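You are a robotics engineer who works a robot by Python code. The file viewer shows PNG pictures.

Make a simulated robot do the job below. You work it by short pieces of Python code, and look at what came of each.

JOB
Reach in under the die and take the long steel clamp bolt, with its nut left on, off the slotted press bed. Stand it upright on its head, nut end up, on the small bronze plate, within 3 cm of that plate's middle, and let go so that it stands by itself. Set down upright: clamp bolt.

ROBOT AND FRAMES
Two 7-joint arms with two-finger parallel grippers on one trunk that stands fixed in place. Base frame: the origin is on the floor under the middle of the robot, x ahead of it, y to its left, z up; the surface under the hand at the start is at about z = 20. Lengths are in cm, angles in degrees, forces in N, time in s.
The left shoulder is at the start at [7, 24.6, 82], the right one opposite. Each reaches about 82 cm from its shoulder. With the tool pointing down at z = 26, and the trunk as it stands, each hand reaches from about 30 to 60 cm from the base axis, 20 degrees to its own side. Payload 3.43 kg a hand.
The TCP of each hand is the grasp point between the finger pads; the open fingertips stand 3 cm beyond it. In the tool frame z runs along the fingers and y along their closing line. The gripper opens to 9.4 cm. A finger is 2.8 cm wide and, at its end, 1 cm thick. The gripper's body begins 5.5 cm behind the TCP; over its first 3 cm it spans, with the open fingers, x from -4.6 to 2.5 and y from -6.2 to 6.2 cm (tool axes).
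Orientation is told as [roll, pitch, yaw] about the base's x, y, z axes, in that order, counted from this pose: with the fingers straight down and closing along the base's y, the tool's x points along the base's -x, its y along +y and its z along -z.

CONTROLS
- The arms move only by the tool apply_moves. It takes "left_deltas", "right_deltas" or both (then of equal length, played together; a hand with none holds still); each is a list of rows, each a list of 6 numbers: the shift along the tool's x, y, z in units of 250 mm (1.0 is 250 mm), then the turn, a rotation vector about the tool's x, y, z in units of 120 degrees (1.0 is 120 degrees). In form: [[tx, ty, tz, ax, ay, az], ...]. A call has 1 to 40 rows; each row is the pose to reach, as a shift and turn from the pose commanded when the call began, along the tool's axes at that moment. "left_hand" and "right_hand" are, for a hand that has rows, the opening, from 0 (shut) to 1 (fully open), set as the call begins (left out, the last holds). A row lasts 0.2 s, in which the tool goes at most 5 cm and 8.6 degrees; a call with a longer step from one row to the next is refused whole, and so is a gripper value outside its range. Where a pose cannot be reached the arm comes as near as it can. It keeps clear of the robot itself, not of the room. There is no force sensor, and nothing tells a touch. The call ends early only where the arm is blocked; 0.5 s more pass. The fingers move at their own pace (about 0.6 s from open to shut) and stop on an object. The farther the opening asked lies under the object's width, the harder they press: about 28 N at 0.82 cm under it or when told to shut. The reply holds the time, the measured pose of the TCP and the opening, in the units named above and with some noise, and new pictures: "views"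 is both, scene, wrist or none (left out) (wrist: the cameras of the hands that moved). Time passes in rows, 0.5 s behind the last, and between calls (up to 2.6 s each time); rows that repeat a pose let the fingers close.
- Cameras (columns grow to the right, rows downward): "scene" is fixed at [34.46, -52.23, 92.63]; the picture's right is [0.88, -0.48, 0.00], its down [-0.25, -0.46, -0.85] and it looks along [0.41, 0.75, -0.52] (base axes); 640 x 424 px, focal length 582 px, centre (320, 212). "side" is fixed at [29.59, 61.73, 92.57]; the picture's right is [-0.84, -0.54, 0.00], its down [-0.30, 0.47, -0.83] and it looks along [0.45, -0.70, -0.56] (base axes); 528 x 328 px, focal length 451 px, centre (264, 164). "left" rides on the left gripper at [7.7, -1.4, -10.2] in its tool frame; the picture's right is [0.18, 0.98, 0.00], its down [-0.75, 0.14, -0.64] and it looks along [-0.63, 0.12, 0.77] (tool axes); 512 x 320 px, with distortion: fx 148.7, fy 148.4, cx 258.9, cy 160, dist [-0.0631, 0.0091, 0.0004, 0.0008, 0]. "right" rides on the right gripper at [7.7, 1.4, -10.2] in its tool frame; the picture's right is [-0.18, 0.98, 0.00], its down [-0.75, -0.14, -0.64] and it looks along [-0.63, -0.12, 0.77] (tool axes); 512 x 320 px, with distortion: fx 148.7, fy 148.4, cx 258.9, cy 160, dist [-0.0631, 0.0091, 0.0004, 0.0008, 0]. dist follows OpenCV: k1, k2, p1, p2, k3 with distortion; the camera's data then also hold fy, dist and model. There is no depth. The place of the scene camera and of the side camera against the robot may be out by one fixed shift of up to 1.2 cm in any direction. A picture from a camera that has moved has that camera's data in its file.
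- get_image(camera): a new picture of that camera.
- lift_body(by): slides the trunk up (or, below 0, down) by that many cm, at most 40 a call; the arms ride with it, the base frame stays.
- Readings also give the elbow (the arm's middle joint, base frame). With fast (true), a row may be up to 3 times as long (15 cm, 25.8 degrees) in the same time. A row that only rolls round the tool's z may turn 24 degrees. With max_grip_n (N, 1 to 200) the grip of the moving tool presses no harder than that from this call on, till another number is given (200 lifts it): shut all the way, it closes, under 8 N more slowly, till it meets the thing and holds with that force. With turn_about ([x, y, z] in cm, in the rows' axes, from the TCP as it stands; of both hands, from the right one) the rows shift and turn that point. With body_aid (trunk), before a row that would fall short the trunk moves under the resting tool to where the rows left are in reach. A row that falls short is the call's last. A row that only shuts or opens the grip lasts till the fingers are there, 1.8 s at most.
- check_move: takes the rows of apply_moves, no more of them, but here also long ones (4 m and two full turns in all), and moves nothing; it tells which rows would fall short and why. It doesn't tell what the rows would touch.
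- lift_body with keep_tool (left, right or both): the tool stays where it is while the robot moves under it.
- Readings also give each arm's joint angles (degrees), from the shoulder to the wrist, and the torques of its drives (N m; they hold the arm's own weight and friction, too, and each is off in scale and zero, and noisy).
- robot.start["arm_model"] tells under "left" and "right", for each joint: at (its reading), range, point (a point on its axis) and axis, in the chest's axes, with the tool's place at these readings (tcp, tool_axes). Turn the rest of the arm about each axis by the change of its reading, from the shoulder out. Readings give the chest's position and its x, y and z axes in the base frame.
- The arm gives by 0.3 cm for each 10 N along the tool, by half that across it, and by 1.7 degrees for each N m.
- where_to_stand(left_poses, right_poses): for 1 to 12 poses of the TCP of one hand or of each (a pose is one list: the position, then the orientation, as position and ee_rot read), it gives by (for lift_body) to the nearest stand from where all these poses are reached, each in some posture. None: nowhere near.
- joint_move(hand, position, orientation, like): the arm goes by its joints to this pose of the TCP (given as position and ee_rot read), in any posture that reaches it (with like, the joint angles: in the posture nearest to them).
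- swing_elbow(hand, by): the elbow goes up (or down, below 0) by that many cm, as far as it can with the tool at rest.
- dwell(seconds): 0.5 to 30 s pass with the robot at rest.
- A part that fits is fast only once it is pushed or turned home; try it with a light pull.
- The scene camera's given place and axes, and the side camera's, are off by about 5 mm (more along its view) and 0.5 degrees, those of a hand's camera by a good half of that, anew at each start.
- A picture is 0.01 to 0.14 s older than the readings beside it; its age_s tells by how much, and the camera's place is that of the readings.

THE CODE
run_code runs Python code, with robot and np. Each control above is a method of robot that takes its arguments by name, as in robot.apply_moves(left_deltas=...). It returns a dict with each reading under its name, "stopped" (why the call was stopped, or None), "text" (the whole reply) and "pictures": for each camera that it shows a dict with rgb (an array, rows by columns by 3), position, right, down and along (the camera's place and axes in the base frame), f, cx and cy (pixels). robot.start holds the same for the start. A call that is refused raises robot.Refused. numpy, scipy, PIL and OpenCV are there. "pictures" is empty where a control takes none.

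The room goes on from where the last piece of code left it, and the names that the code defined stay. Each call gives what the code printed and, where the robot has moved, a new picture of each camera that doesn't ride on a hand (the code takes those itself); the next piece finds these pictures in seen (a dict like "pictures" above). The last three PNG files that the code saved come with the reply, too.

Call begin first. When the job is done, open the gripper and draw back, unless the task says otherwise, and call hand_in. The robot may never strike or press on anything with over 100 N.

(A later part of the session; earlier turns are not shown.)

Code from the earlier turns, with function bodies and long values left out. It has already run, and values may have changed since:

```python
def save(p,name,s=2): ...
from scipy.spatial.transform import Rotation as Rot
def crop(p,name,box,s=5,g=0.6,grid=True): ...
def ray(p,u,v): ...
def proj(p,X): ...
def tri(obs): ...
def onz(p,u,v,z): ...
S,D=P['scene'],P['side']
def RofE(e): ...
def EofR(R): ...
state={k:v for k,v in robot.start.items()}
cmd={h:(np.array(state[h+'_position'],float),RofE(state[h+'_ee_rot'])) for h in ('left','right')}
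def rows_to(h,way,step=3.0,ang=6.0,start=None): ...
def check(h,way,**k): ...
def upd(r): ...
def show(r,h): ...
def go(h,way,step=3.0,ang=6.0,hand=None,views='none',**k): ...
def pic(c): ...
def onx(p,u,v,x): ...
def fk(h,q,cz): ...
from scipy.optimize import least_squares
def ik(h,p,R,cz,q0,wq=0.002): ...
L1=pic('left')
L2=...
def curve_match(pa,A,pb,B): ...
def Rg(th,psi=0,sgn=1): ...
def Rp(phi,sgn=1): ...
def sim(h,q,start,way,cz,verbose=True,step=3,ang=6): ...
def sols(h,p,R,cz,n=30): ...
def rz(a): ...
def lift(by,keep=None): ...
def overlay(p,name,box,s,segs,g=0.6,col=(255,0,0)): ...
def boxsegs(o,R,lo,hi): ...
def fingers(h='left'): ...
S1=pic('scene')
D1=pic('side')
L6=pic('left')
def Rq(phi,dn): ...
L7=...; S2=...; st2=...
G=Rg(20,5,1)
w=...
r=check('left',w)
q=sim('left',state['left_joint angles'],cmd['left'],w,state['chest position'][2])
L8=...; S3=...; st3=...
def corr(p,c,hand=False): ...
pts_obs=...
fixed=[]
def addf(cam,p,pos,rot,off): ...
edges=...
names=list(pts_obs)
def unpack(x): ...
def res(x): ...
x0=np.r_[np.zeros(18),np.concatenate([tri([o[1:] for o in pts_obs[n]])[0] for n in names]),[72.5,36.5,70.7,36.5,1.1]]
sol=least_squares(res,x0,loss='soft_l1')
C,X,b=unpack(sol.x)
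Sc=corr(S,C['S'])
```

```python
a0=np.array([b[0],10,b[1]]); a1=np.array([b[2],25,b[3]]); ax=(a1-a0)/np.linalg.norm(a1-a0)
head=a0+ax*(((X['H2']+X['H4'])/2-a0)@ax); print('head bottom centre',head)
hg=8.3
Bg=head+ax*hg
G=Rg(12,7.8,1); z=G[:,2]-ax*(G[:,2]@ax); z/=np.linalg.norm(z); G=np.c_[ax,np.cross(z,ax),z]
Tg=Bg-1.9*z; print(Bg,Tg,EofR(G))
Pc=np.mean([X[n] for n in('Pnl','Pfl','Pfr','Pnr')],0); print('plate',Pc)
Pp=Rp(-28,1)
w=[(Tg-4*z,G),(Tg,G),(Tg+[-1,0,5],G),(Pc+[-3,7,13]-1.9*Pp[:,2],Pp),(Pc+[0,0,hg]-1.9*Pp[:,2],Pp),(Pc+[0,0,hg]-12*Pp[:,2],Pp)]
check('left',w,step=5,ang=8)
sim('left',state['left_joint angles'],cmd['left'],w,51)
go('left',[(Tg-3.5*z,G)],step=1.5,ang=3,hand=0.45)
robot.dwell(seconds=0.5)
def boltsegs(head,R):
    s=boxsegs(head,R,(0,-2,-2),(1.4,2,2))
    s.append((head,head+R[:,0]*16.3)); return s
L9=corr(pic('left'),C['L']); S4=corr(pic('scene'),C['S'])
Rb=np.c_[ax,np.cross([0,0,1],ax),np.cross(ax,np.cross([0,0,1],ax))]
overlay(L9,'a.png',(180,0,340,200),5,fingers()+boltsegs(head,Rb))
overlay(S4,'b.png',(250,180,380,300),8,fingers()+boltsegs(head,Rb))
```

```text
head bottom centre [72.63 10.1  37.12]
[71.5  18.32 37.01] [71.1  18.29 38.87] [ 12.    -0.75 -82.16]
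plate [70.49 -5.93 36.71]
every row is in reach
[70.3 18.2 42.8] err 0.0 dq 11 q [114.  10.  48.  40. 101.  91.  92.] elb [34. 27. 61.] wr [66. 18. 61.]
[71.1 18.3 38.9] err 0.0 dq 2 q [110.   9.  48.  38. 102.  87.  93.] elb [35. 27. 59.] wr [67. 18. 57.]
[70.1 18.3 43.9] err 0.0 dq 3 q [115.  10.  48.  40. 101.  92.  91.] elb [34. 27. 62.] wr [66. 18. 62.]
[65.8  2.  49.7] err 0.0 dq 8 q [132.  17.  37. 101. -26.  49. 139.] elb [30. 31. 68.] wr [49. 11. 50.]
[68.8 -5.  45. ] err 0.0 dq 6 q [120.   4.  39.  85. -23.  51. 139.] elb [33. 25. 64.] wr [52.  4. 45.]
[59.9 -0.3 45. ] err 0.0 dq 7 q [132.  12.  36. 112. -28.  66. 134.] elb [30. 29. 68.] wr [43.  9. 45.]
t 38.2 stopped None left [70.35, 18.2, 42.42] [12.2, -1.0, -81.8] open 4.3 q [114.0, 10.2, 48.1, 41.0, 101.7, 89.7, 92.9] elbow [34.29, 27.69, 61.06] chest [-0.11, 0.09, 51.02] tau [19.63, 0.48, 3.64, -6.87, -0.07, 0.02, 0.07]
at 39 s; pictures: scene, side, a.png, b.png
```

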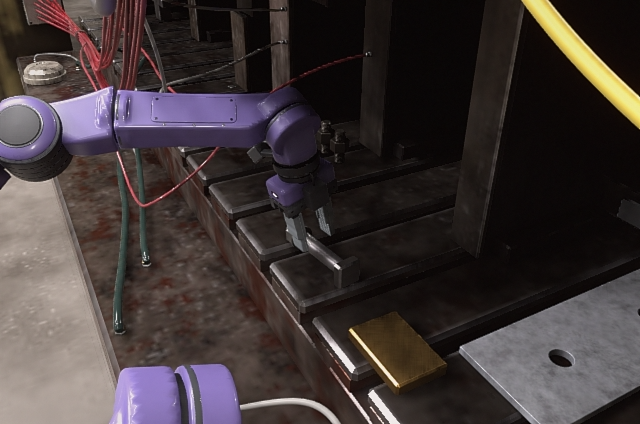

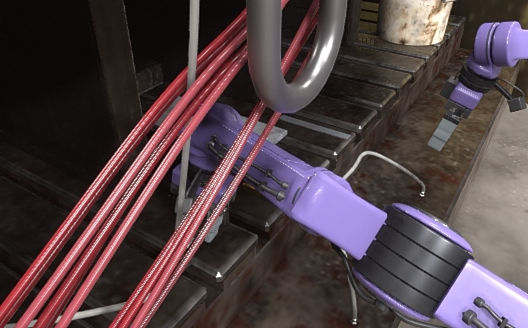

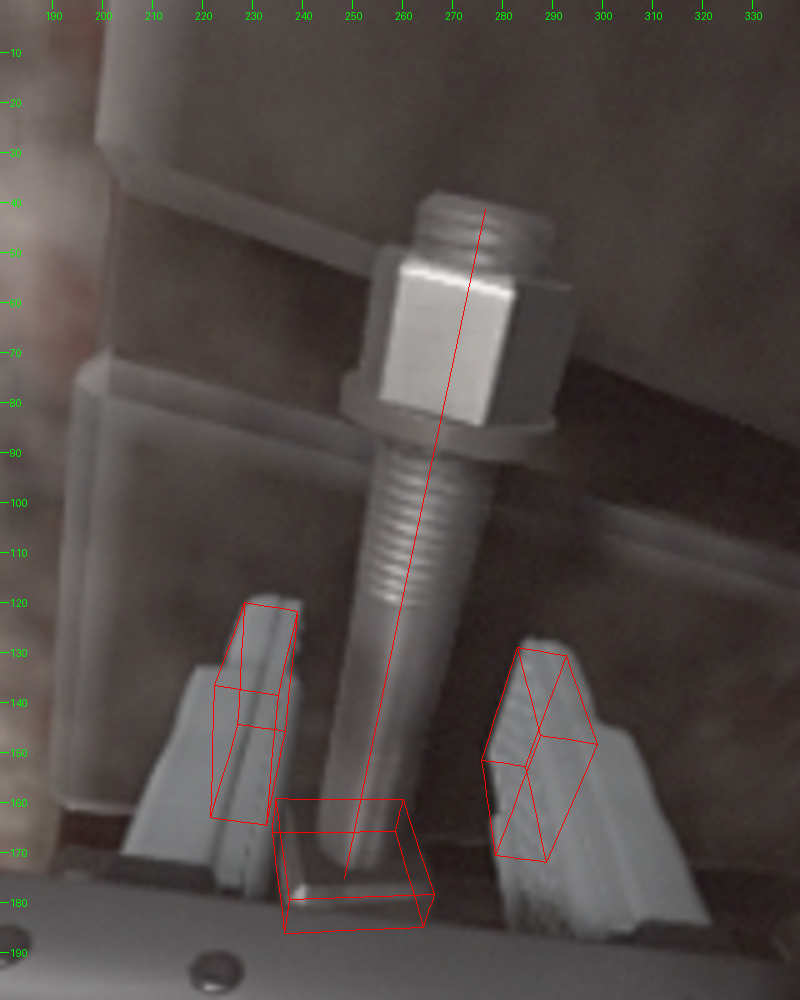

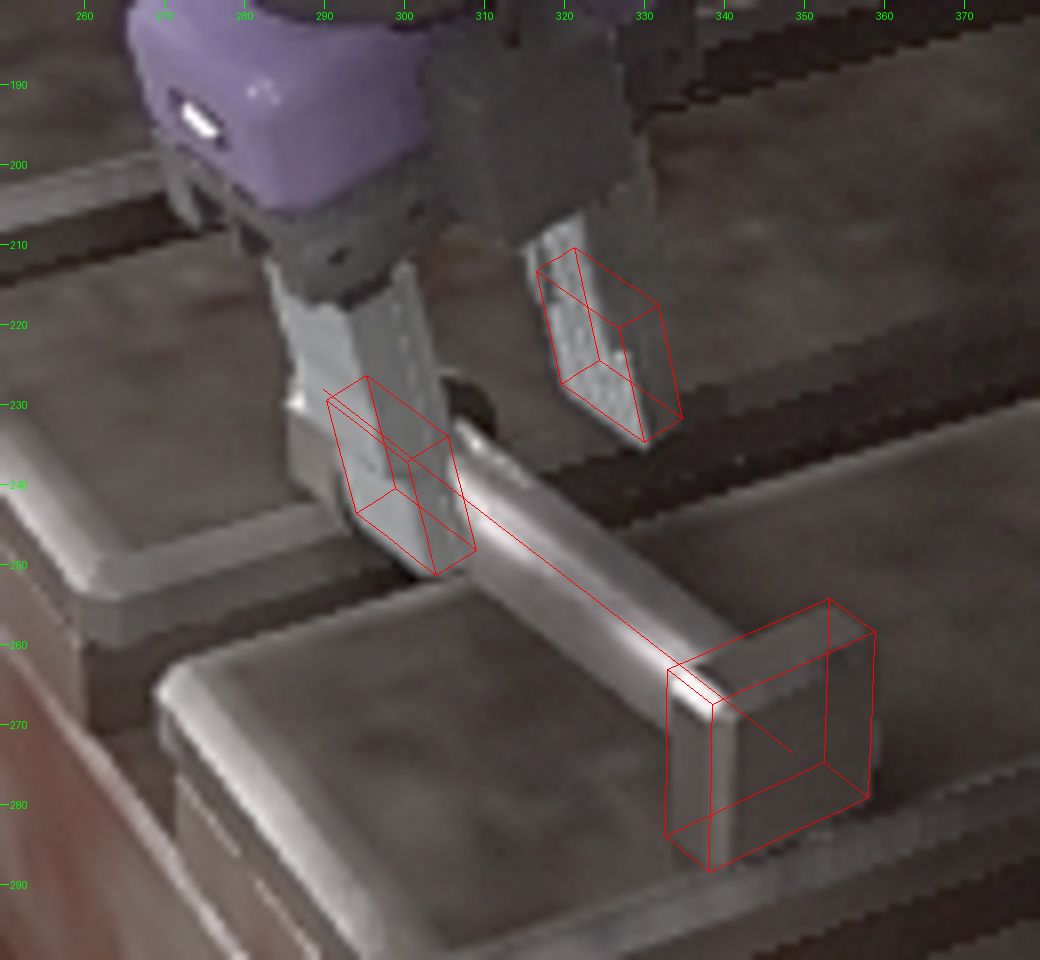

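```python
go('left',[(Tg-1.2*z,G)],step=1.0,hand=0.39)
go('left',[(Tg,G)],step=0.4)
L10=corr(pic('left'),C['L']); S5=corr(pic('scene'),C['S'])
overlay(L10,'a.png',(180,0,340,200),5,fingers()+boltsegs(head,Rb))
overlay(S5,'b.png',(250,180,380,300),8,fingers()+boltsegs(head,Rb))
```

```text
t 39.8 stopped None left [70.86, 18.38, 40.05] [12.2, -0.9, -81.8] open 3.66 q [111.4, 10.0, 48.3, 40.1, 101.6, 87.4, 93.6] elbow [34.47, 27.46, 59.7] chest [-0.11, 0.09, 51.02] tau [20.32, 1.08, 3.7, -6.46, -0.08, -0.11, 0.14]
t 41.0 stopped None left [71.15, 18.28, 38.74] [12.2, -0.9, -81.8] open 3.66 q [109.8, 9.5, 48.5, 38.7, 101.6, 86.6, 93.6] elbow [34.88, 27.2, 58.6] chest [-0.11, 0.1, 51.02] tau [20.13, 0.4, 3.41, -6.66, -0.13, -0.14, 0.14]
at 41 s; pictures: scene, side, a.png, b.png
```

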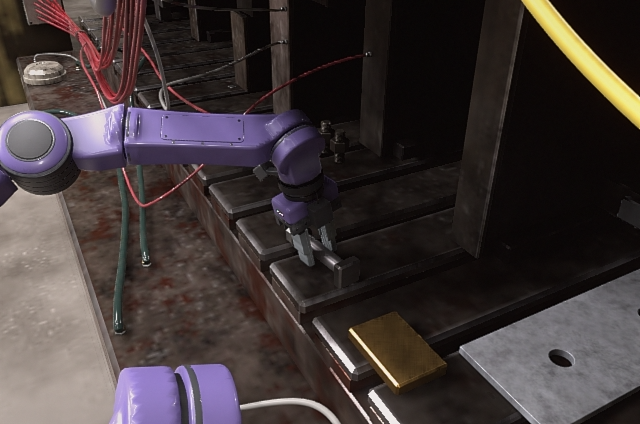

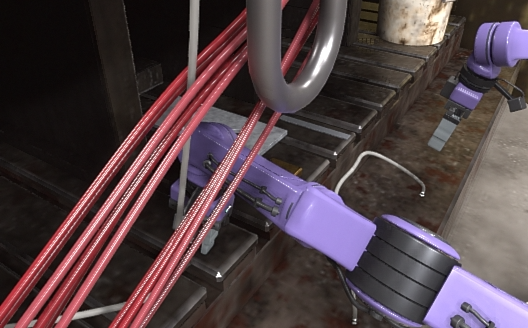

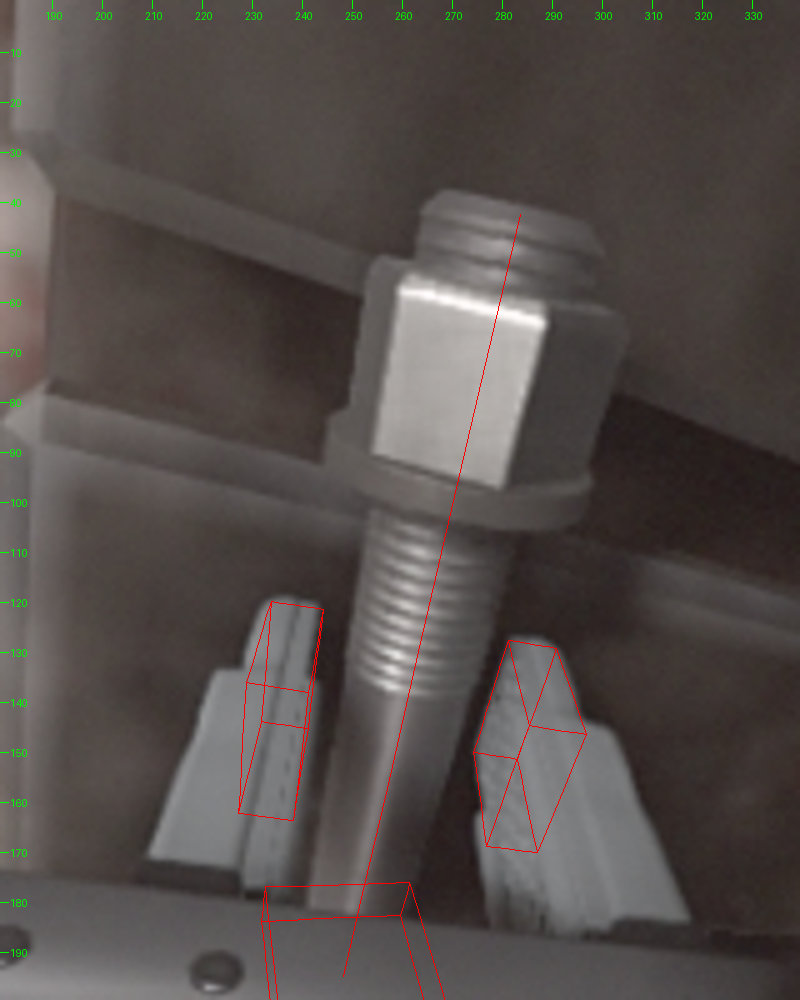

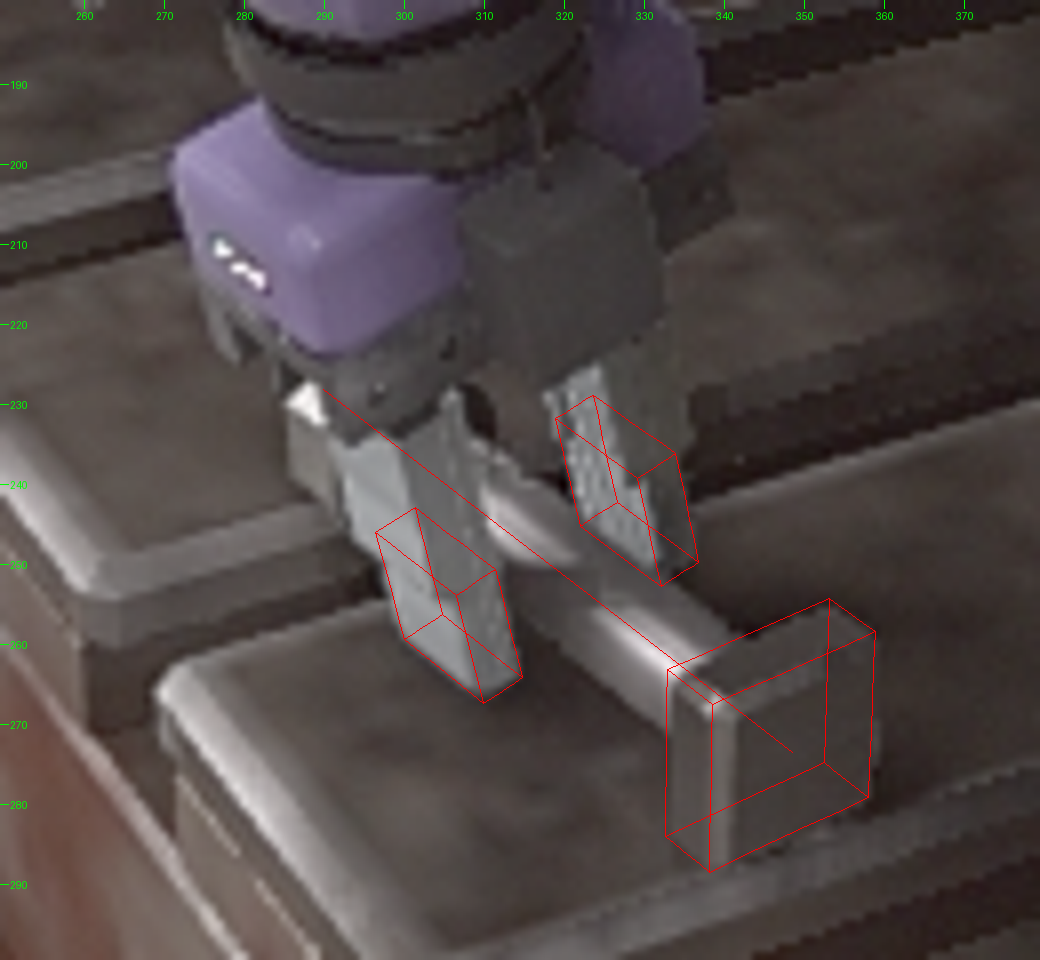

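```python
go('left',[(Tg,G)]*3,hand=0.0)
L11=corr(pic('left'),C['L'])
stg=dict(state)
crop(L11,'a.png',(180,0,340,200),5)
if 1.9<state['left_opening']<2.7:
    go('left',[(Tg+[0,0,0.6],G),(Tg+[-0.2,0,2.2],G)],step=0.4)
    L12=corr(pic('left'),C['L']); S6=corr(pic('scene'),C['S'])
    o=np.array(state['left_position']);R=RofE(state['left_ee_rot'])
    o0=np.array(stg['left_position']);Ro=RofE(stg['left_ee_rot'])
    head_t=Ro.T@(head-o0); Rb_t=Ro.T@Rb; print(head_t,Rb_t)
    overlay(L12,'b.png',(180,0,340,200),5,boltsegs(o+R@head_t,R@Rb_t))
    overlay(S6,'c.png',(250,180,380,300),8,fingers()+boltsegs(o+R@head_t,R@Rb_t))
```

```text
t 42.0 stopped None left [71.16, 18.27, 38.73] [12.2, -0.9, -81.8] open 2.35 q [109.8, 9.5, 48.5, 38.7, 101.6, 86.6, 93.6] elbow [34.88, 27.2, 58.6] chest [-0.11, 0.09, 51.02] tau [20.58, 0.8, 3.83, -6.94, -0.13, -0.07, 0.13]
t 44.6 stopped None left [70.97, 18.26, 41.03] [12.0, -0.8, -82.0] open 2.35 q [111.8, 9.2, 48.4, 38.2, 101.3, 89.5, 92.0] elbow [34.6, 27.17, 59.65] chest [-0.07, 0.1, 51.02] tau [25.71, 0.63, 4.2, -9.04, -0.1, -0.28, 0.07]
[-8.27 -0.09  1.76] [[ 1.    0.01 -0.  ]
 [ 0.01 -0.98  0.21]
 [-0.   -0.21 -0.98]]
at 45 s; pictures: scene, side, a.png, b.png, c.png
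```

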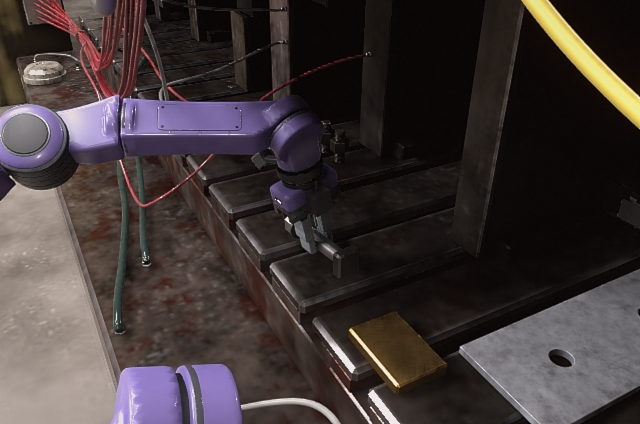

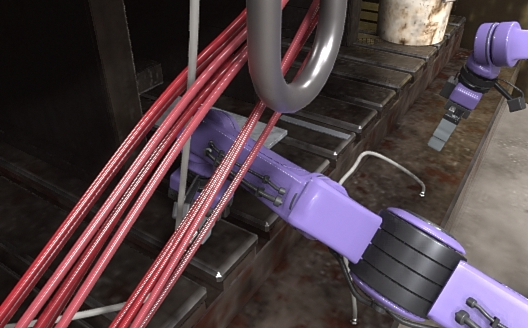

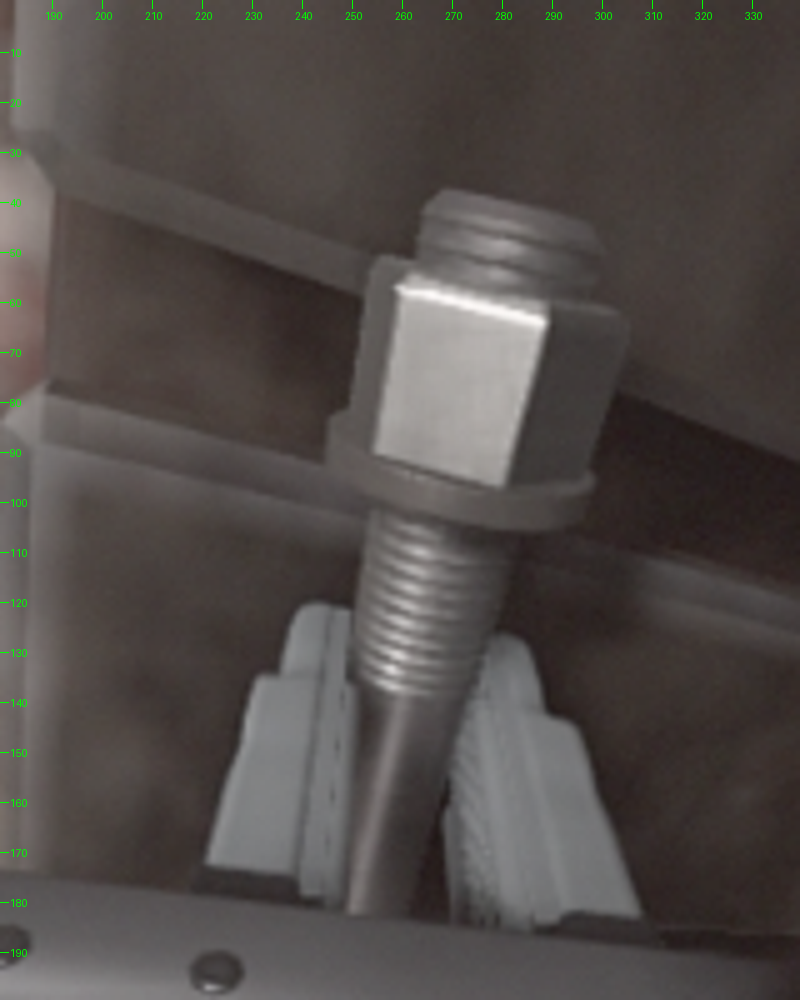

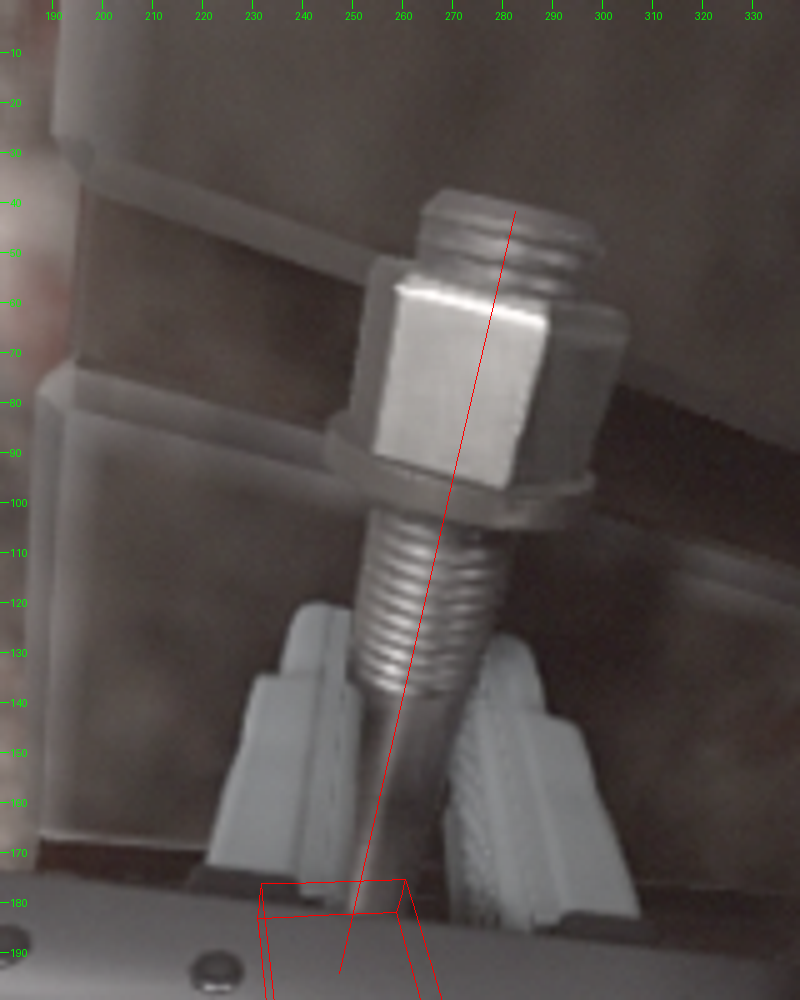

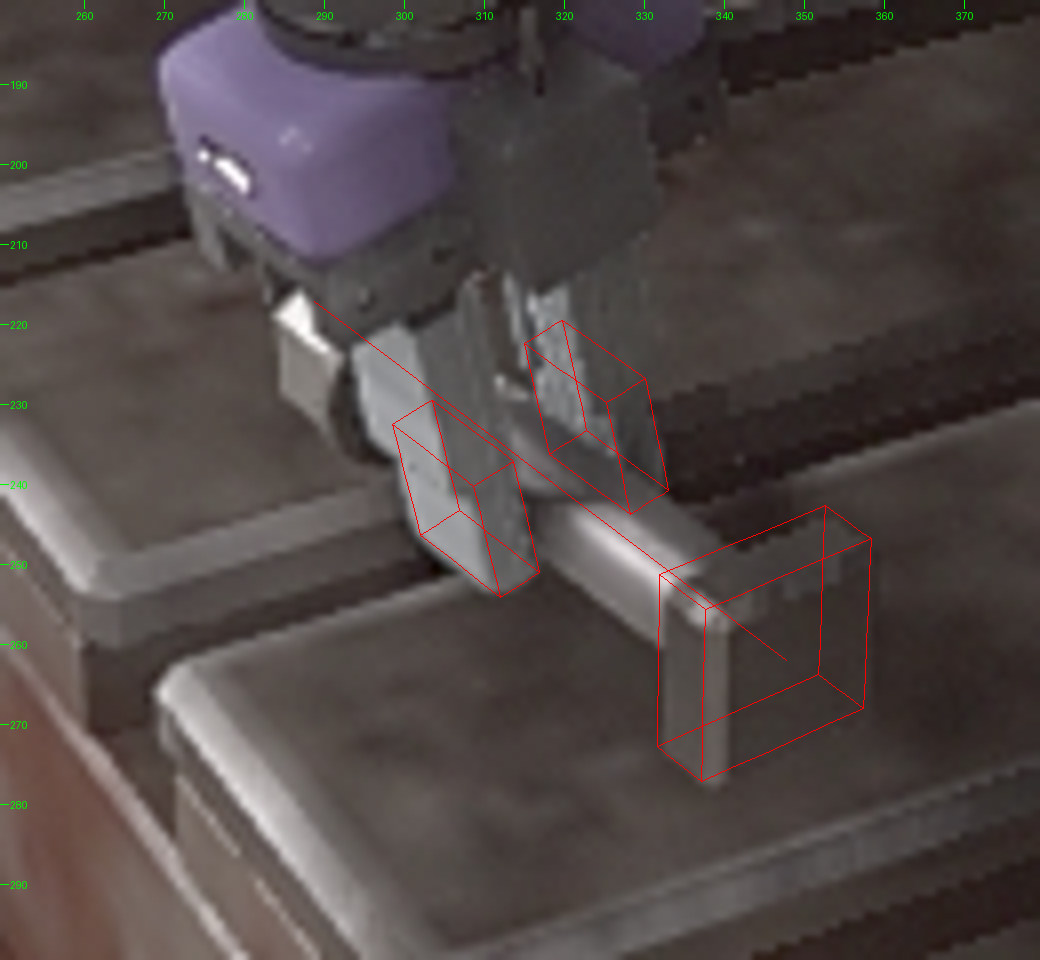

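```python
def clear(way,cz=51):
    pa,Ra=cmd['left']; q=np.array(state['left_joint angles'],float)
    obst=np.array([[47.5,30,75],[51,27.2,74.5],[51,33.4,69.2],[51,39.7,65.2],[54.6,38.4,58]])
    for pb,Rb_ in way:
        pb=np.array(pb,float); rv=Rot.from_matrix(Rb_@Ra.T).as_rotvec()
        for t in np.linspace(0,1,7)[1:]:
            p=pa+(pb-pa)*t; R=Rot.from_rotvec(rv*t).as_matrix()@Ra
            q,e=ik('left',p,R,cz,q); pts=fk('left',q,cz)[2]
            fa=np.array([pts[3]+(pts[5]-pts[3])*s for s in np.linspace(0,1,20)])
            zs=min(min(a[2],b_[2]) for a,b_ in boxsegs(p+R@head_t,R@Rb_t,(0,-2,-2),(16.3,2,2)))
            print(p.round(1),'bolt low',round(zs,1),'hose',round(np.linalg.norm(fa[:,None]-obst[None],axis=2).min(),1),q.round(0),round(e,2))
        pa,Ra=pb,Rb_
Tp=Pc-Pp@np.array([head_t[0],0,head_t[2]]); print(Tp)
w=[([69.5,14.5,44],G),([67.5,2,50],Pp),(Tp+[0,0,3],Pp)]
clear(w)
check('left',w,step=1.5,ang=4);
```

```text
[68.93 -5.1  44.97]
[70.7 17.7 41.6] bolt low 37.7 hose 14.2 [112.   9.  48.  39. 101.  90.  92.] 0.0
[70.4 17.  42. ] bolt low 38.2 hose 14.3 [113.   8.  49.  39. 101.  90.  93.] 0.0
[70.2 16.4 42.5] bolt low 38.7 hose 14.4 [114.   8.  49.  40. 101.  91.  93.] 0.0
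[70.  15.8 43. ] bolt low 39.2 hose 14.5 [114.   8.  49.  40. 101.  91.  94.] 0.0
[69.7 15.1 43.5] bolt low 39.7 hose 14.4 [115.   7.  49.  40. 101.  92.  94.] 0.0
[69.5 14.5 44. ] bolt low 40.2 hose 14.3 [115.   7.  49.  41. 101.  92.  95.] 0.0
[69.2 12.4 45. ] bolt low 39.6 hose 14.4 [123.  10.  48.  61.  92.  76. 103.] 0.0
[68.8 10.3 46. ] bolt low 38.9 hose 15.6 [129.  11.  46.  76.  78.  63. 111.] 0.0
[68.5  8.2 47. ] bolt low 38.6 hose 16.7 [133.  11.  43.  87.  58.  54. 121.] 0.0
[68.2  6.2 48. ] bolt low 39.0 hose 17.4 [133.  12.  41.  95.  30.  50. 129.] 0.0
[67.8  4.1 49. ] bolt low 40.0 hose 17.5 [131.  16.  41.  98.   2.  49. 133.] 0.0
[67.5  2.  50. ] bolt low 41.7 hose 17.8 [127.  20.  43.  97. -25.  45. 134.] 0.0
[67.7  0.8 49.7] bolt low 41.4 hose 17.9 [126.  18.  43.  96. -24.  46. 134.] 0.0
[68.  -0.4 49.3] bolt low 41.0 hose 17.9 [125.  16.  43.  94. -23.  46. 134.] 0.0
[68.2 -1.5 49. ] bolt low 40.7 hose 18.0 [124.  14.  44.  92. -22.  46. 134.] 0.0
[68.5 -2.7 48.6] bolt low 40.4 hose 18.2 [123.  12.  44.  90. -21.  47. 133.] 0.0
[68.7 -3.9 48.3] bolt low 40.0 hose 18.3 [122.   9.  44.  88. -21.  47. 133.] 0.0
[68.9 -5.1 48. ] bolt low 39.7 hose 18.6 [121.   7.  45.  86. -20.  47. 133.] 0.0
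Traceback (most recent call last):
  File "code27", line 17, in <module>
    check('left',w,step=1.5,ang=4);
    ~~~~~^^^^^^^^^^^^^^^^^^^^^^^^^
  File "code4", line 25, in check
    r=robot.check_move(**{h+'_deltas':rows_to(h,way,**k)}); print(r['text']); return r
Refused: the rows must be a list of 1 to 40 entries
at 45 s; pictures: none, as the robot has not moved
```

```python
go('left',[([69.5,14.5,44.5],G)],step=1.2)
w=[([67.5,2,51],Pp)]
r=check('left',w,step=1.5,ang=3.5)
if 'short' not in r['text']:
    go('left',w,step=1.5,ang=3.5)
def look(box=(320,220,450,400),s=6):
    global Lk,Sk,Dk
    Lk=corr(pic('left'),C['L']); Sk=corr(pic('scene'),C['S']); Dk=corr(pic('side'),C['D'])
    o=np.array(state['left_position']);R=RofE(state['left_ee_rot'])
    print('head',o+R@head_t,'axis',(R@Rb_t)[:,0].round(3))
    overlay(Lk,'a.png',(180,0,340,200),5,boltsegs(o+R@head_t,R@Rb_t))
    overlay(Sk,'b.png',box,s,boltsegs(o+R@head_t,R@Rb_t))
look((280,180,410,360))
```

```text
t 46.4 stopped None left [69.62, 14.64, 44.39] [12.0, -0.8, -82.0] open 2.35 q [115.9, 6.5, 49.1, 40.3, 101.0, 93.0, 94.6] elbow [33.77, 25.86, 62.03] chest [-0.07, 0.1, 51.02] tau [24.31, 2.19, 4.64, -8.73, -0.13, -0.31, 0.12]
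every row is in reach
t 54.8 stopped None left [67.58, 2.17, 50.96] [122.7, 89.7, -85.3] open 2.35 q [133.5, 13.7, 34.5, 97.3, -26.3, 46.0, 145.9] elbow [29.4, 29.9, 68.87] chest [-0.07, 0.1, 50.96] tau [20.45, 4.3, 6.4, -9.99, -0.47, 1.88, 0.12]
head [69.18  1.38 42.7 ] axis [-0.01 -0.    1.  ]
at 55 s; pictures: scene, side, a.png, b.png
```

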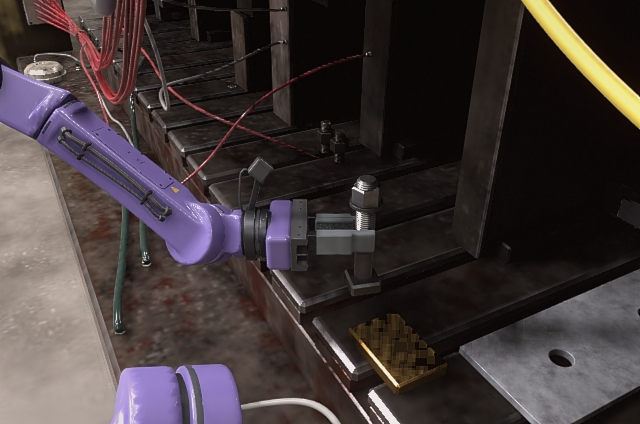

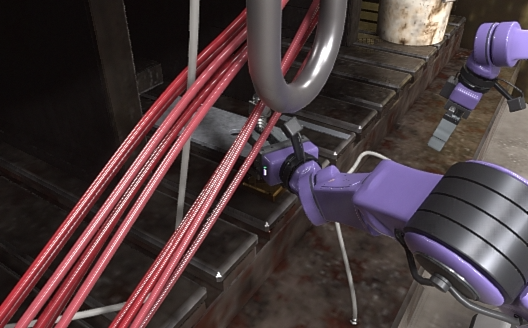

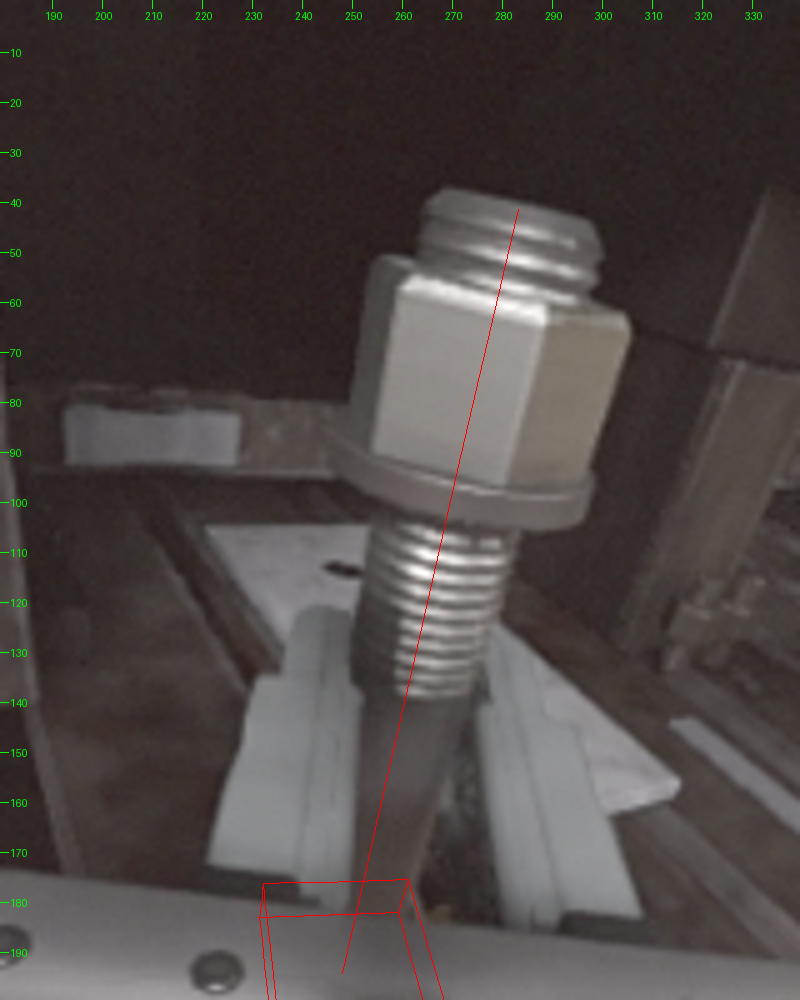

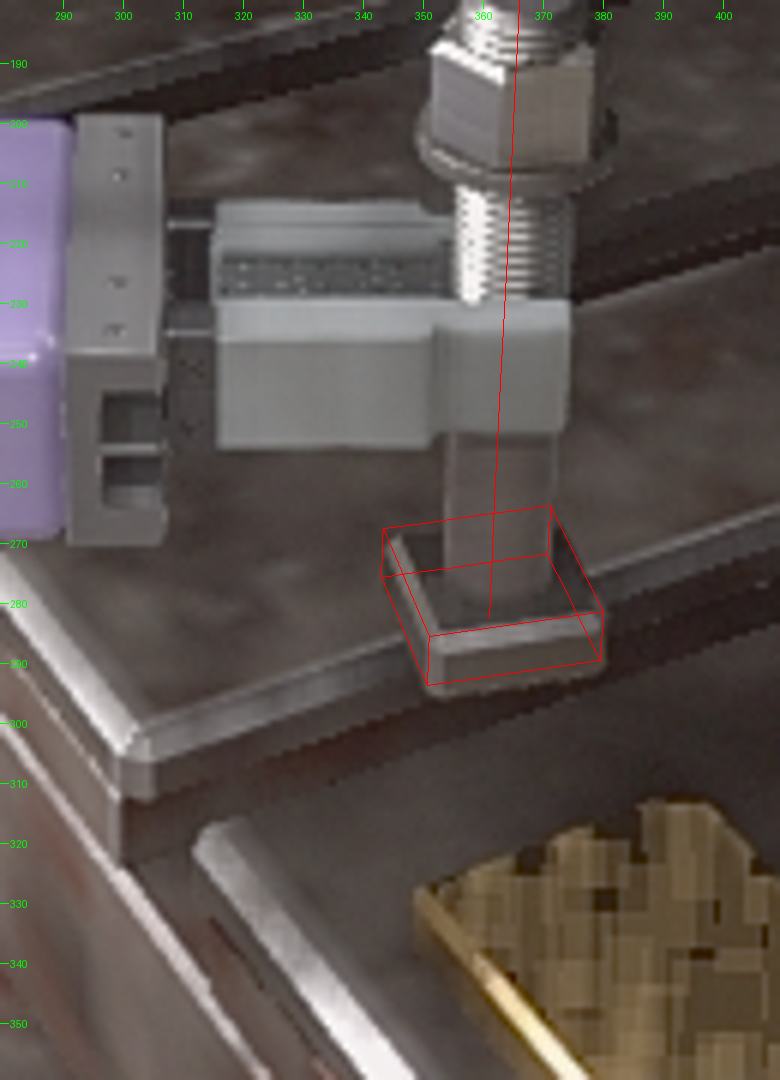

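```python
go('left',[(Tp+[0,0,3.5],Pp)],step=1.2)
go('left',[(Tp+[0,0,1.2],Pp)],step=0.6)
look((330,240,460,400))
```

```text
t 56.6 stopped None left [68.96, -4.92, 48.44] [119.0, 89.7, -88.8] open 2.35 q [126.7, 1.5, 36.7, 86.1, -19.2, 47.3, 143.5] elbow [31.57, 23.53, 66.46] chest [-0.07, 0.09, 51.01] tau [21.37, 5.69, 5.75, -11.06, -0.47, 1.86, 0.08]
t 58.0 stopped None left [69.07, -5.03, 46.05] [116.7, 89.7, -91.1] open 2.35 q [123.7, 1.1, 36.3, 85.4, -21.6, 49.7, 143.3] elbow [32.15, 23.51, 65.08] chest [-0.07, 0.09, 51.01] tau [22.12, 5.48, 5.97, -10.83, -0.53, 1.78, 0.14]
head [70.67 -5.82 37.79] axis [-0. -0.  1.]
at 58 s; pictures: scene, side, a.png, b.png
```

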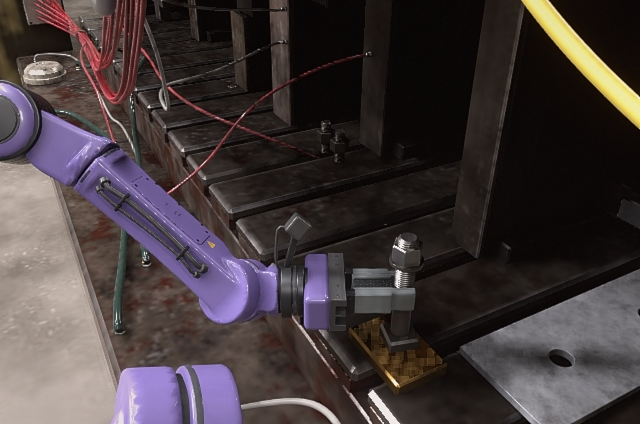

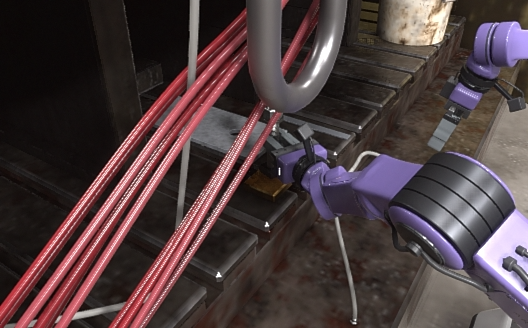

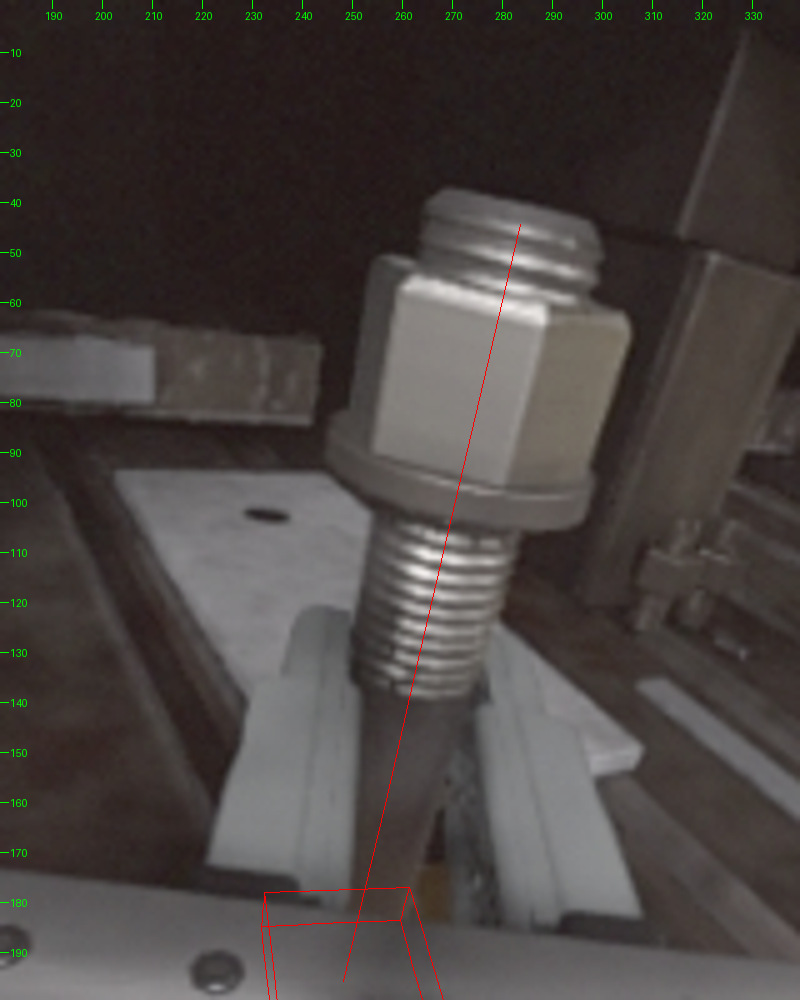

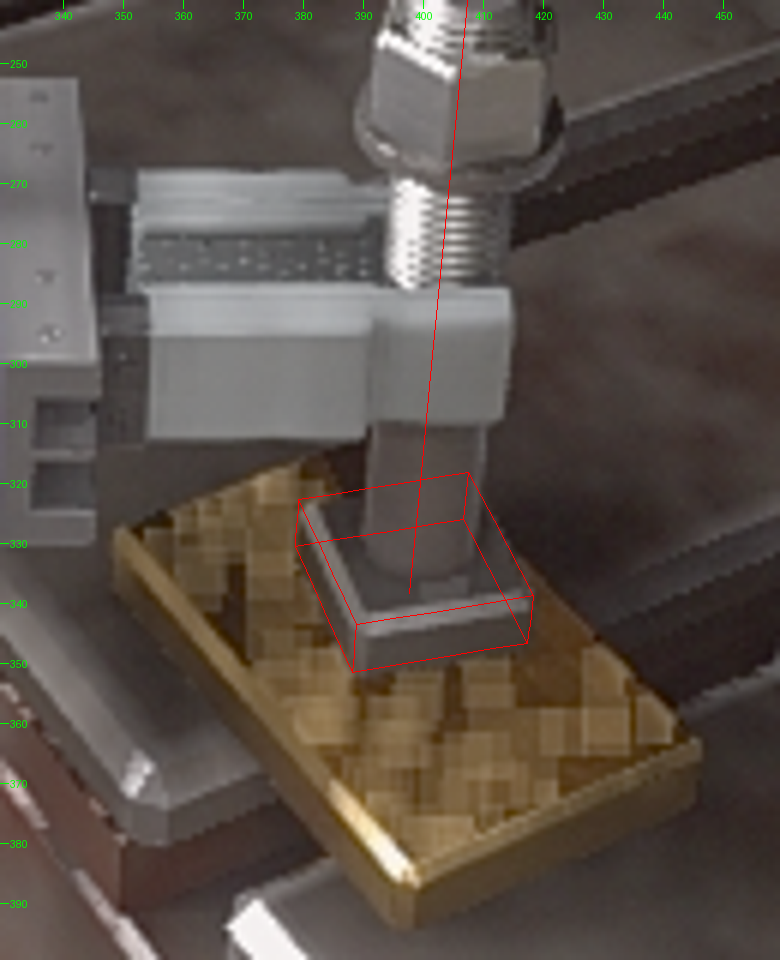

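```python
def quiet(p,R,hand=None):
    rows=rows_to('left',[(p,R),(p,R)],0.5,3)
    a={'left_deltas':rows,'views':'none'}
    if hand is not None: a['left_hand']=hand
    r=robot.apply_moves(**a); upd(r); cmd['left']=(np.array(p,float),R); return r
base=None
for dz in (1.0,0.8,0.6,0.4,0.2,0.0,-0.2,-0.4):
    r=quiet(Tp+[0,0,dz],Pp)
    t=np.array(r['left_joint torques'])
    if base is None: base=t
    print(dz,r['left_position'],(RofE(r['left_ee_rot'])[:,0]).round(3),t,r['stopped'])
    if r['stopped'] or (base[0]-t[0]>3.0 and base[5]-t[5]>0.6): break
look((330,240,460,400))
```

```text
1.0 [69.04, -4.96, 46.03] [0.   0.01 1.  ] [ 21.43   5.65   5.81 -10.78  -0.54   1.77   0.11] None
0.8 [69.1, -4.87, 45.87] [0.   0.01 1.  ] [ 21.57   6.29   5.76 -10.25  -0.55   1.93   0.06] None
0.6 [68.99, -5.01, 45.66] [0.   0.01 1.  ] [ 21.36   5.19   5.82 -10.94  -0.58   1.95   0.09] None
0.4 [69.06, -4.98, 45.51] [-0.  0.  1.] [19.95  4.38  5.17 -9.46 -0.46  1.59  0.24] None
0.2 [69.05, -4.98, 45.51] [-0.  0.  1.] [14.95  3.99  4.24 -6.44 -0.15  0.69  0.19] None
head [70.67 -5.75 37.25] axis [-0.01 -0.    1.  ]
at 61 s; pictures: scene, side, a.png, b.png
```

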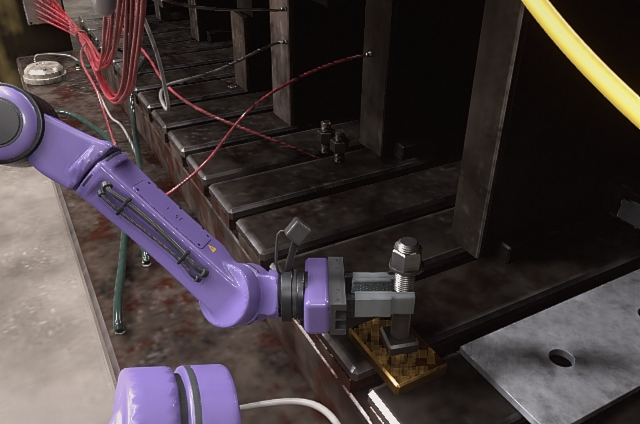

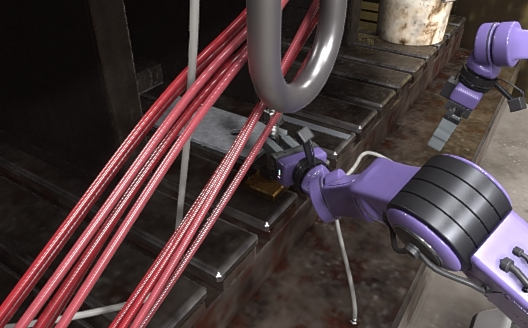

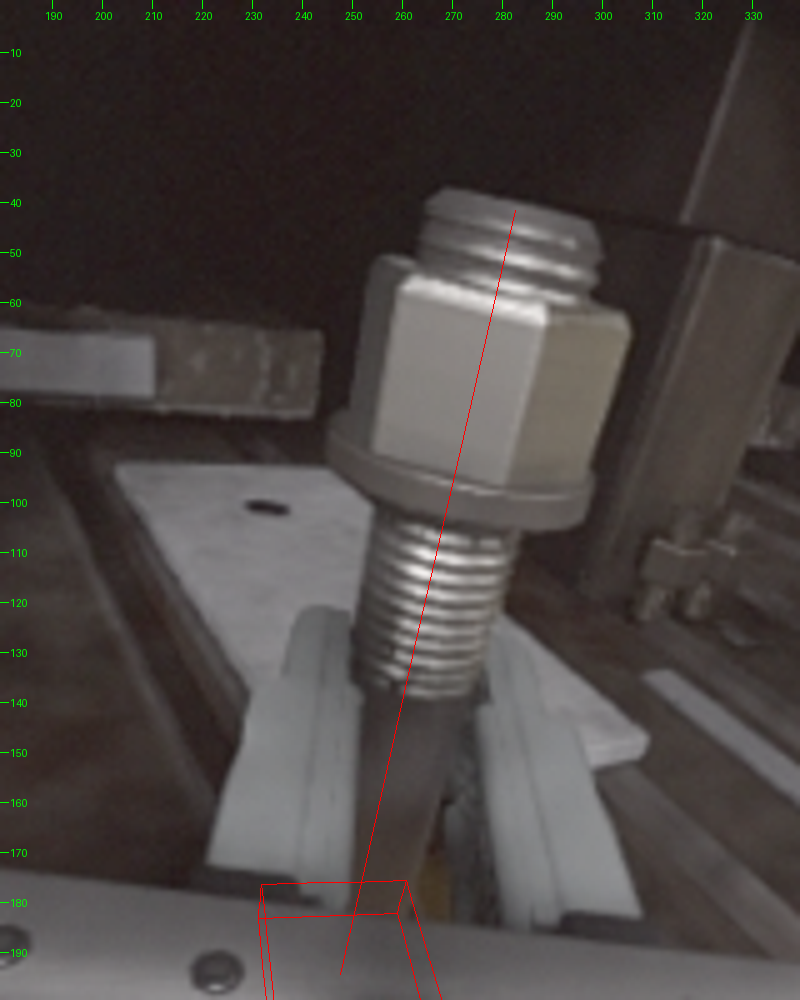

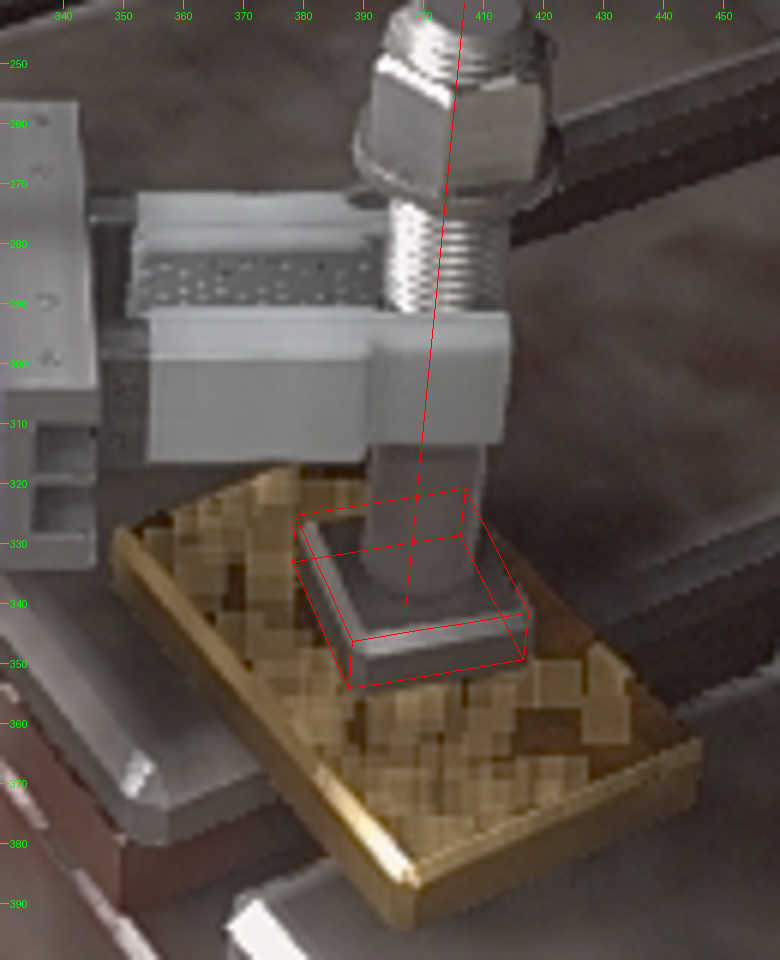

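```python
r=quiet(Tp+[0,0,0.3],Pp,hand=0.33); show(r,'left')
r=robot.dwell(seconds=1.0); upd(r); show(r,'left')
look((330,220,460,400))
```

```text
t 61.9 stopped None left [69.12, -5.09, 45.29] [169.1, 89.8, -39.0] open 3.05 q [122.6, 0.9, 36.1, 85.2, -22.6, 50.8, 143.0] elbow [32.64, 23.17, 64.51] chest [-0.11, 0.09, 51.01] tau [16.84, 4.65, 4.0, -7.16, -0.22, 0.82, 0.1]
t 62.9 stopped None left [69.13, -5.09, 45.27] [168.4, 89.8, -39.6] open 3.05 q [122.6, 0.9, 36.1, 85.2, -22.6, 50.8, 143.0] elbow [32.71, 23.31, 64.51] chest [-0.11, 0.09, 51.01] tau [16.74, 3.37, 4.01, -7.43, -0.15, 0.85, 0.12]
head [70.75 -5.86 37.01] axis [-0.01 -0.    1.  ]
at 63 s; pictures: scene, side, a.png, b.png
```

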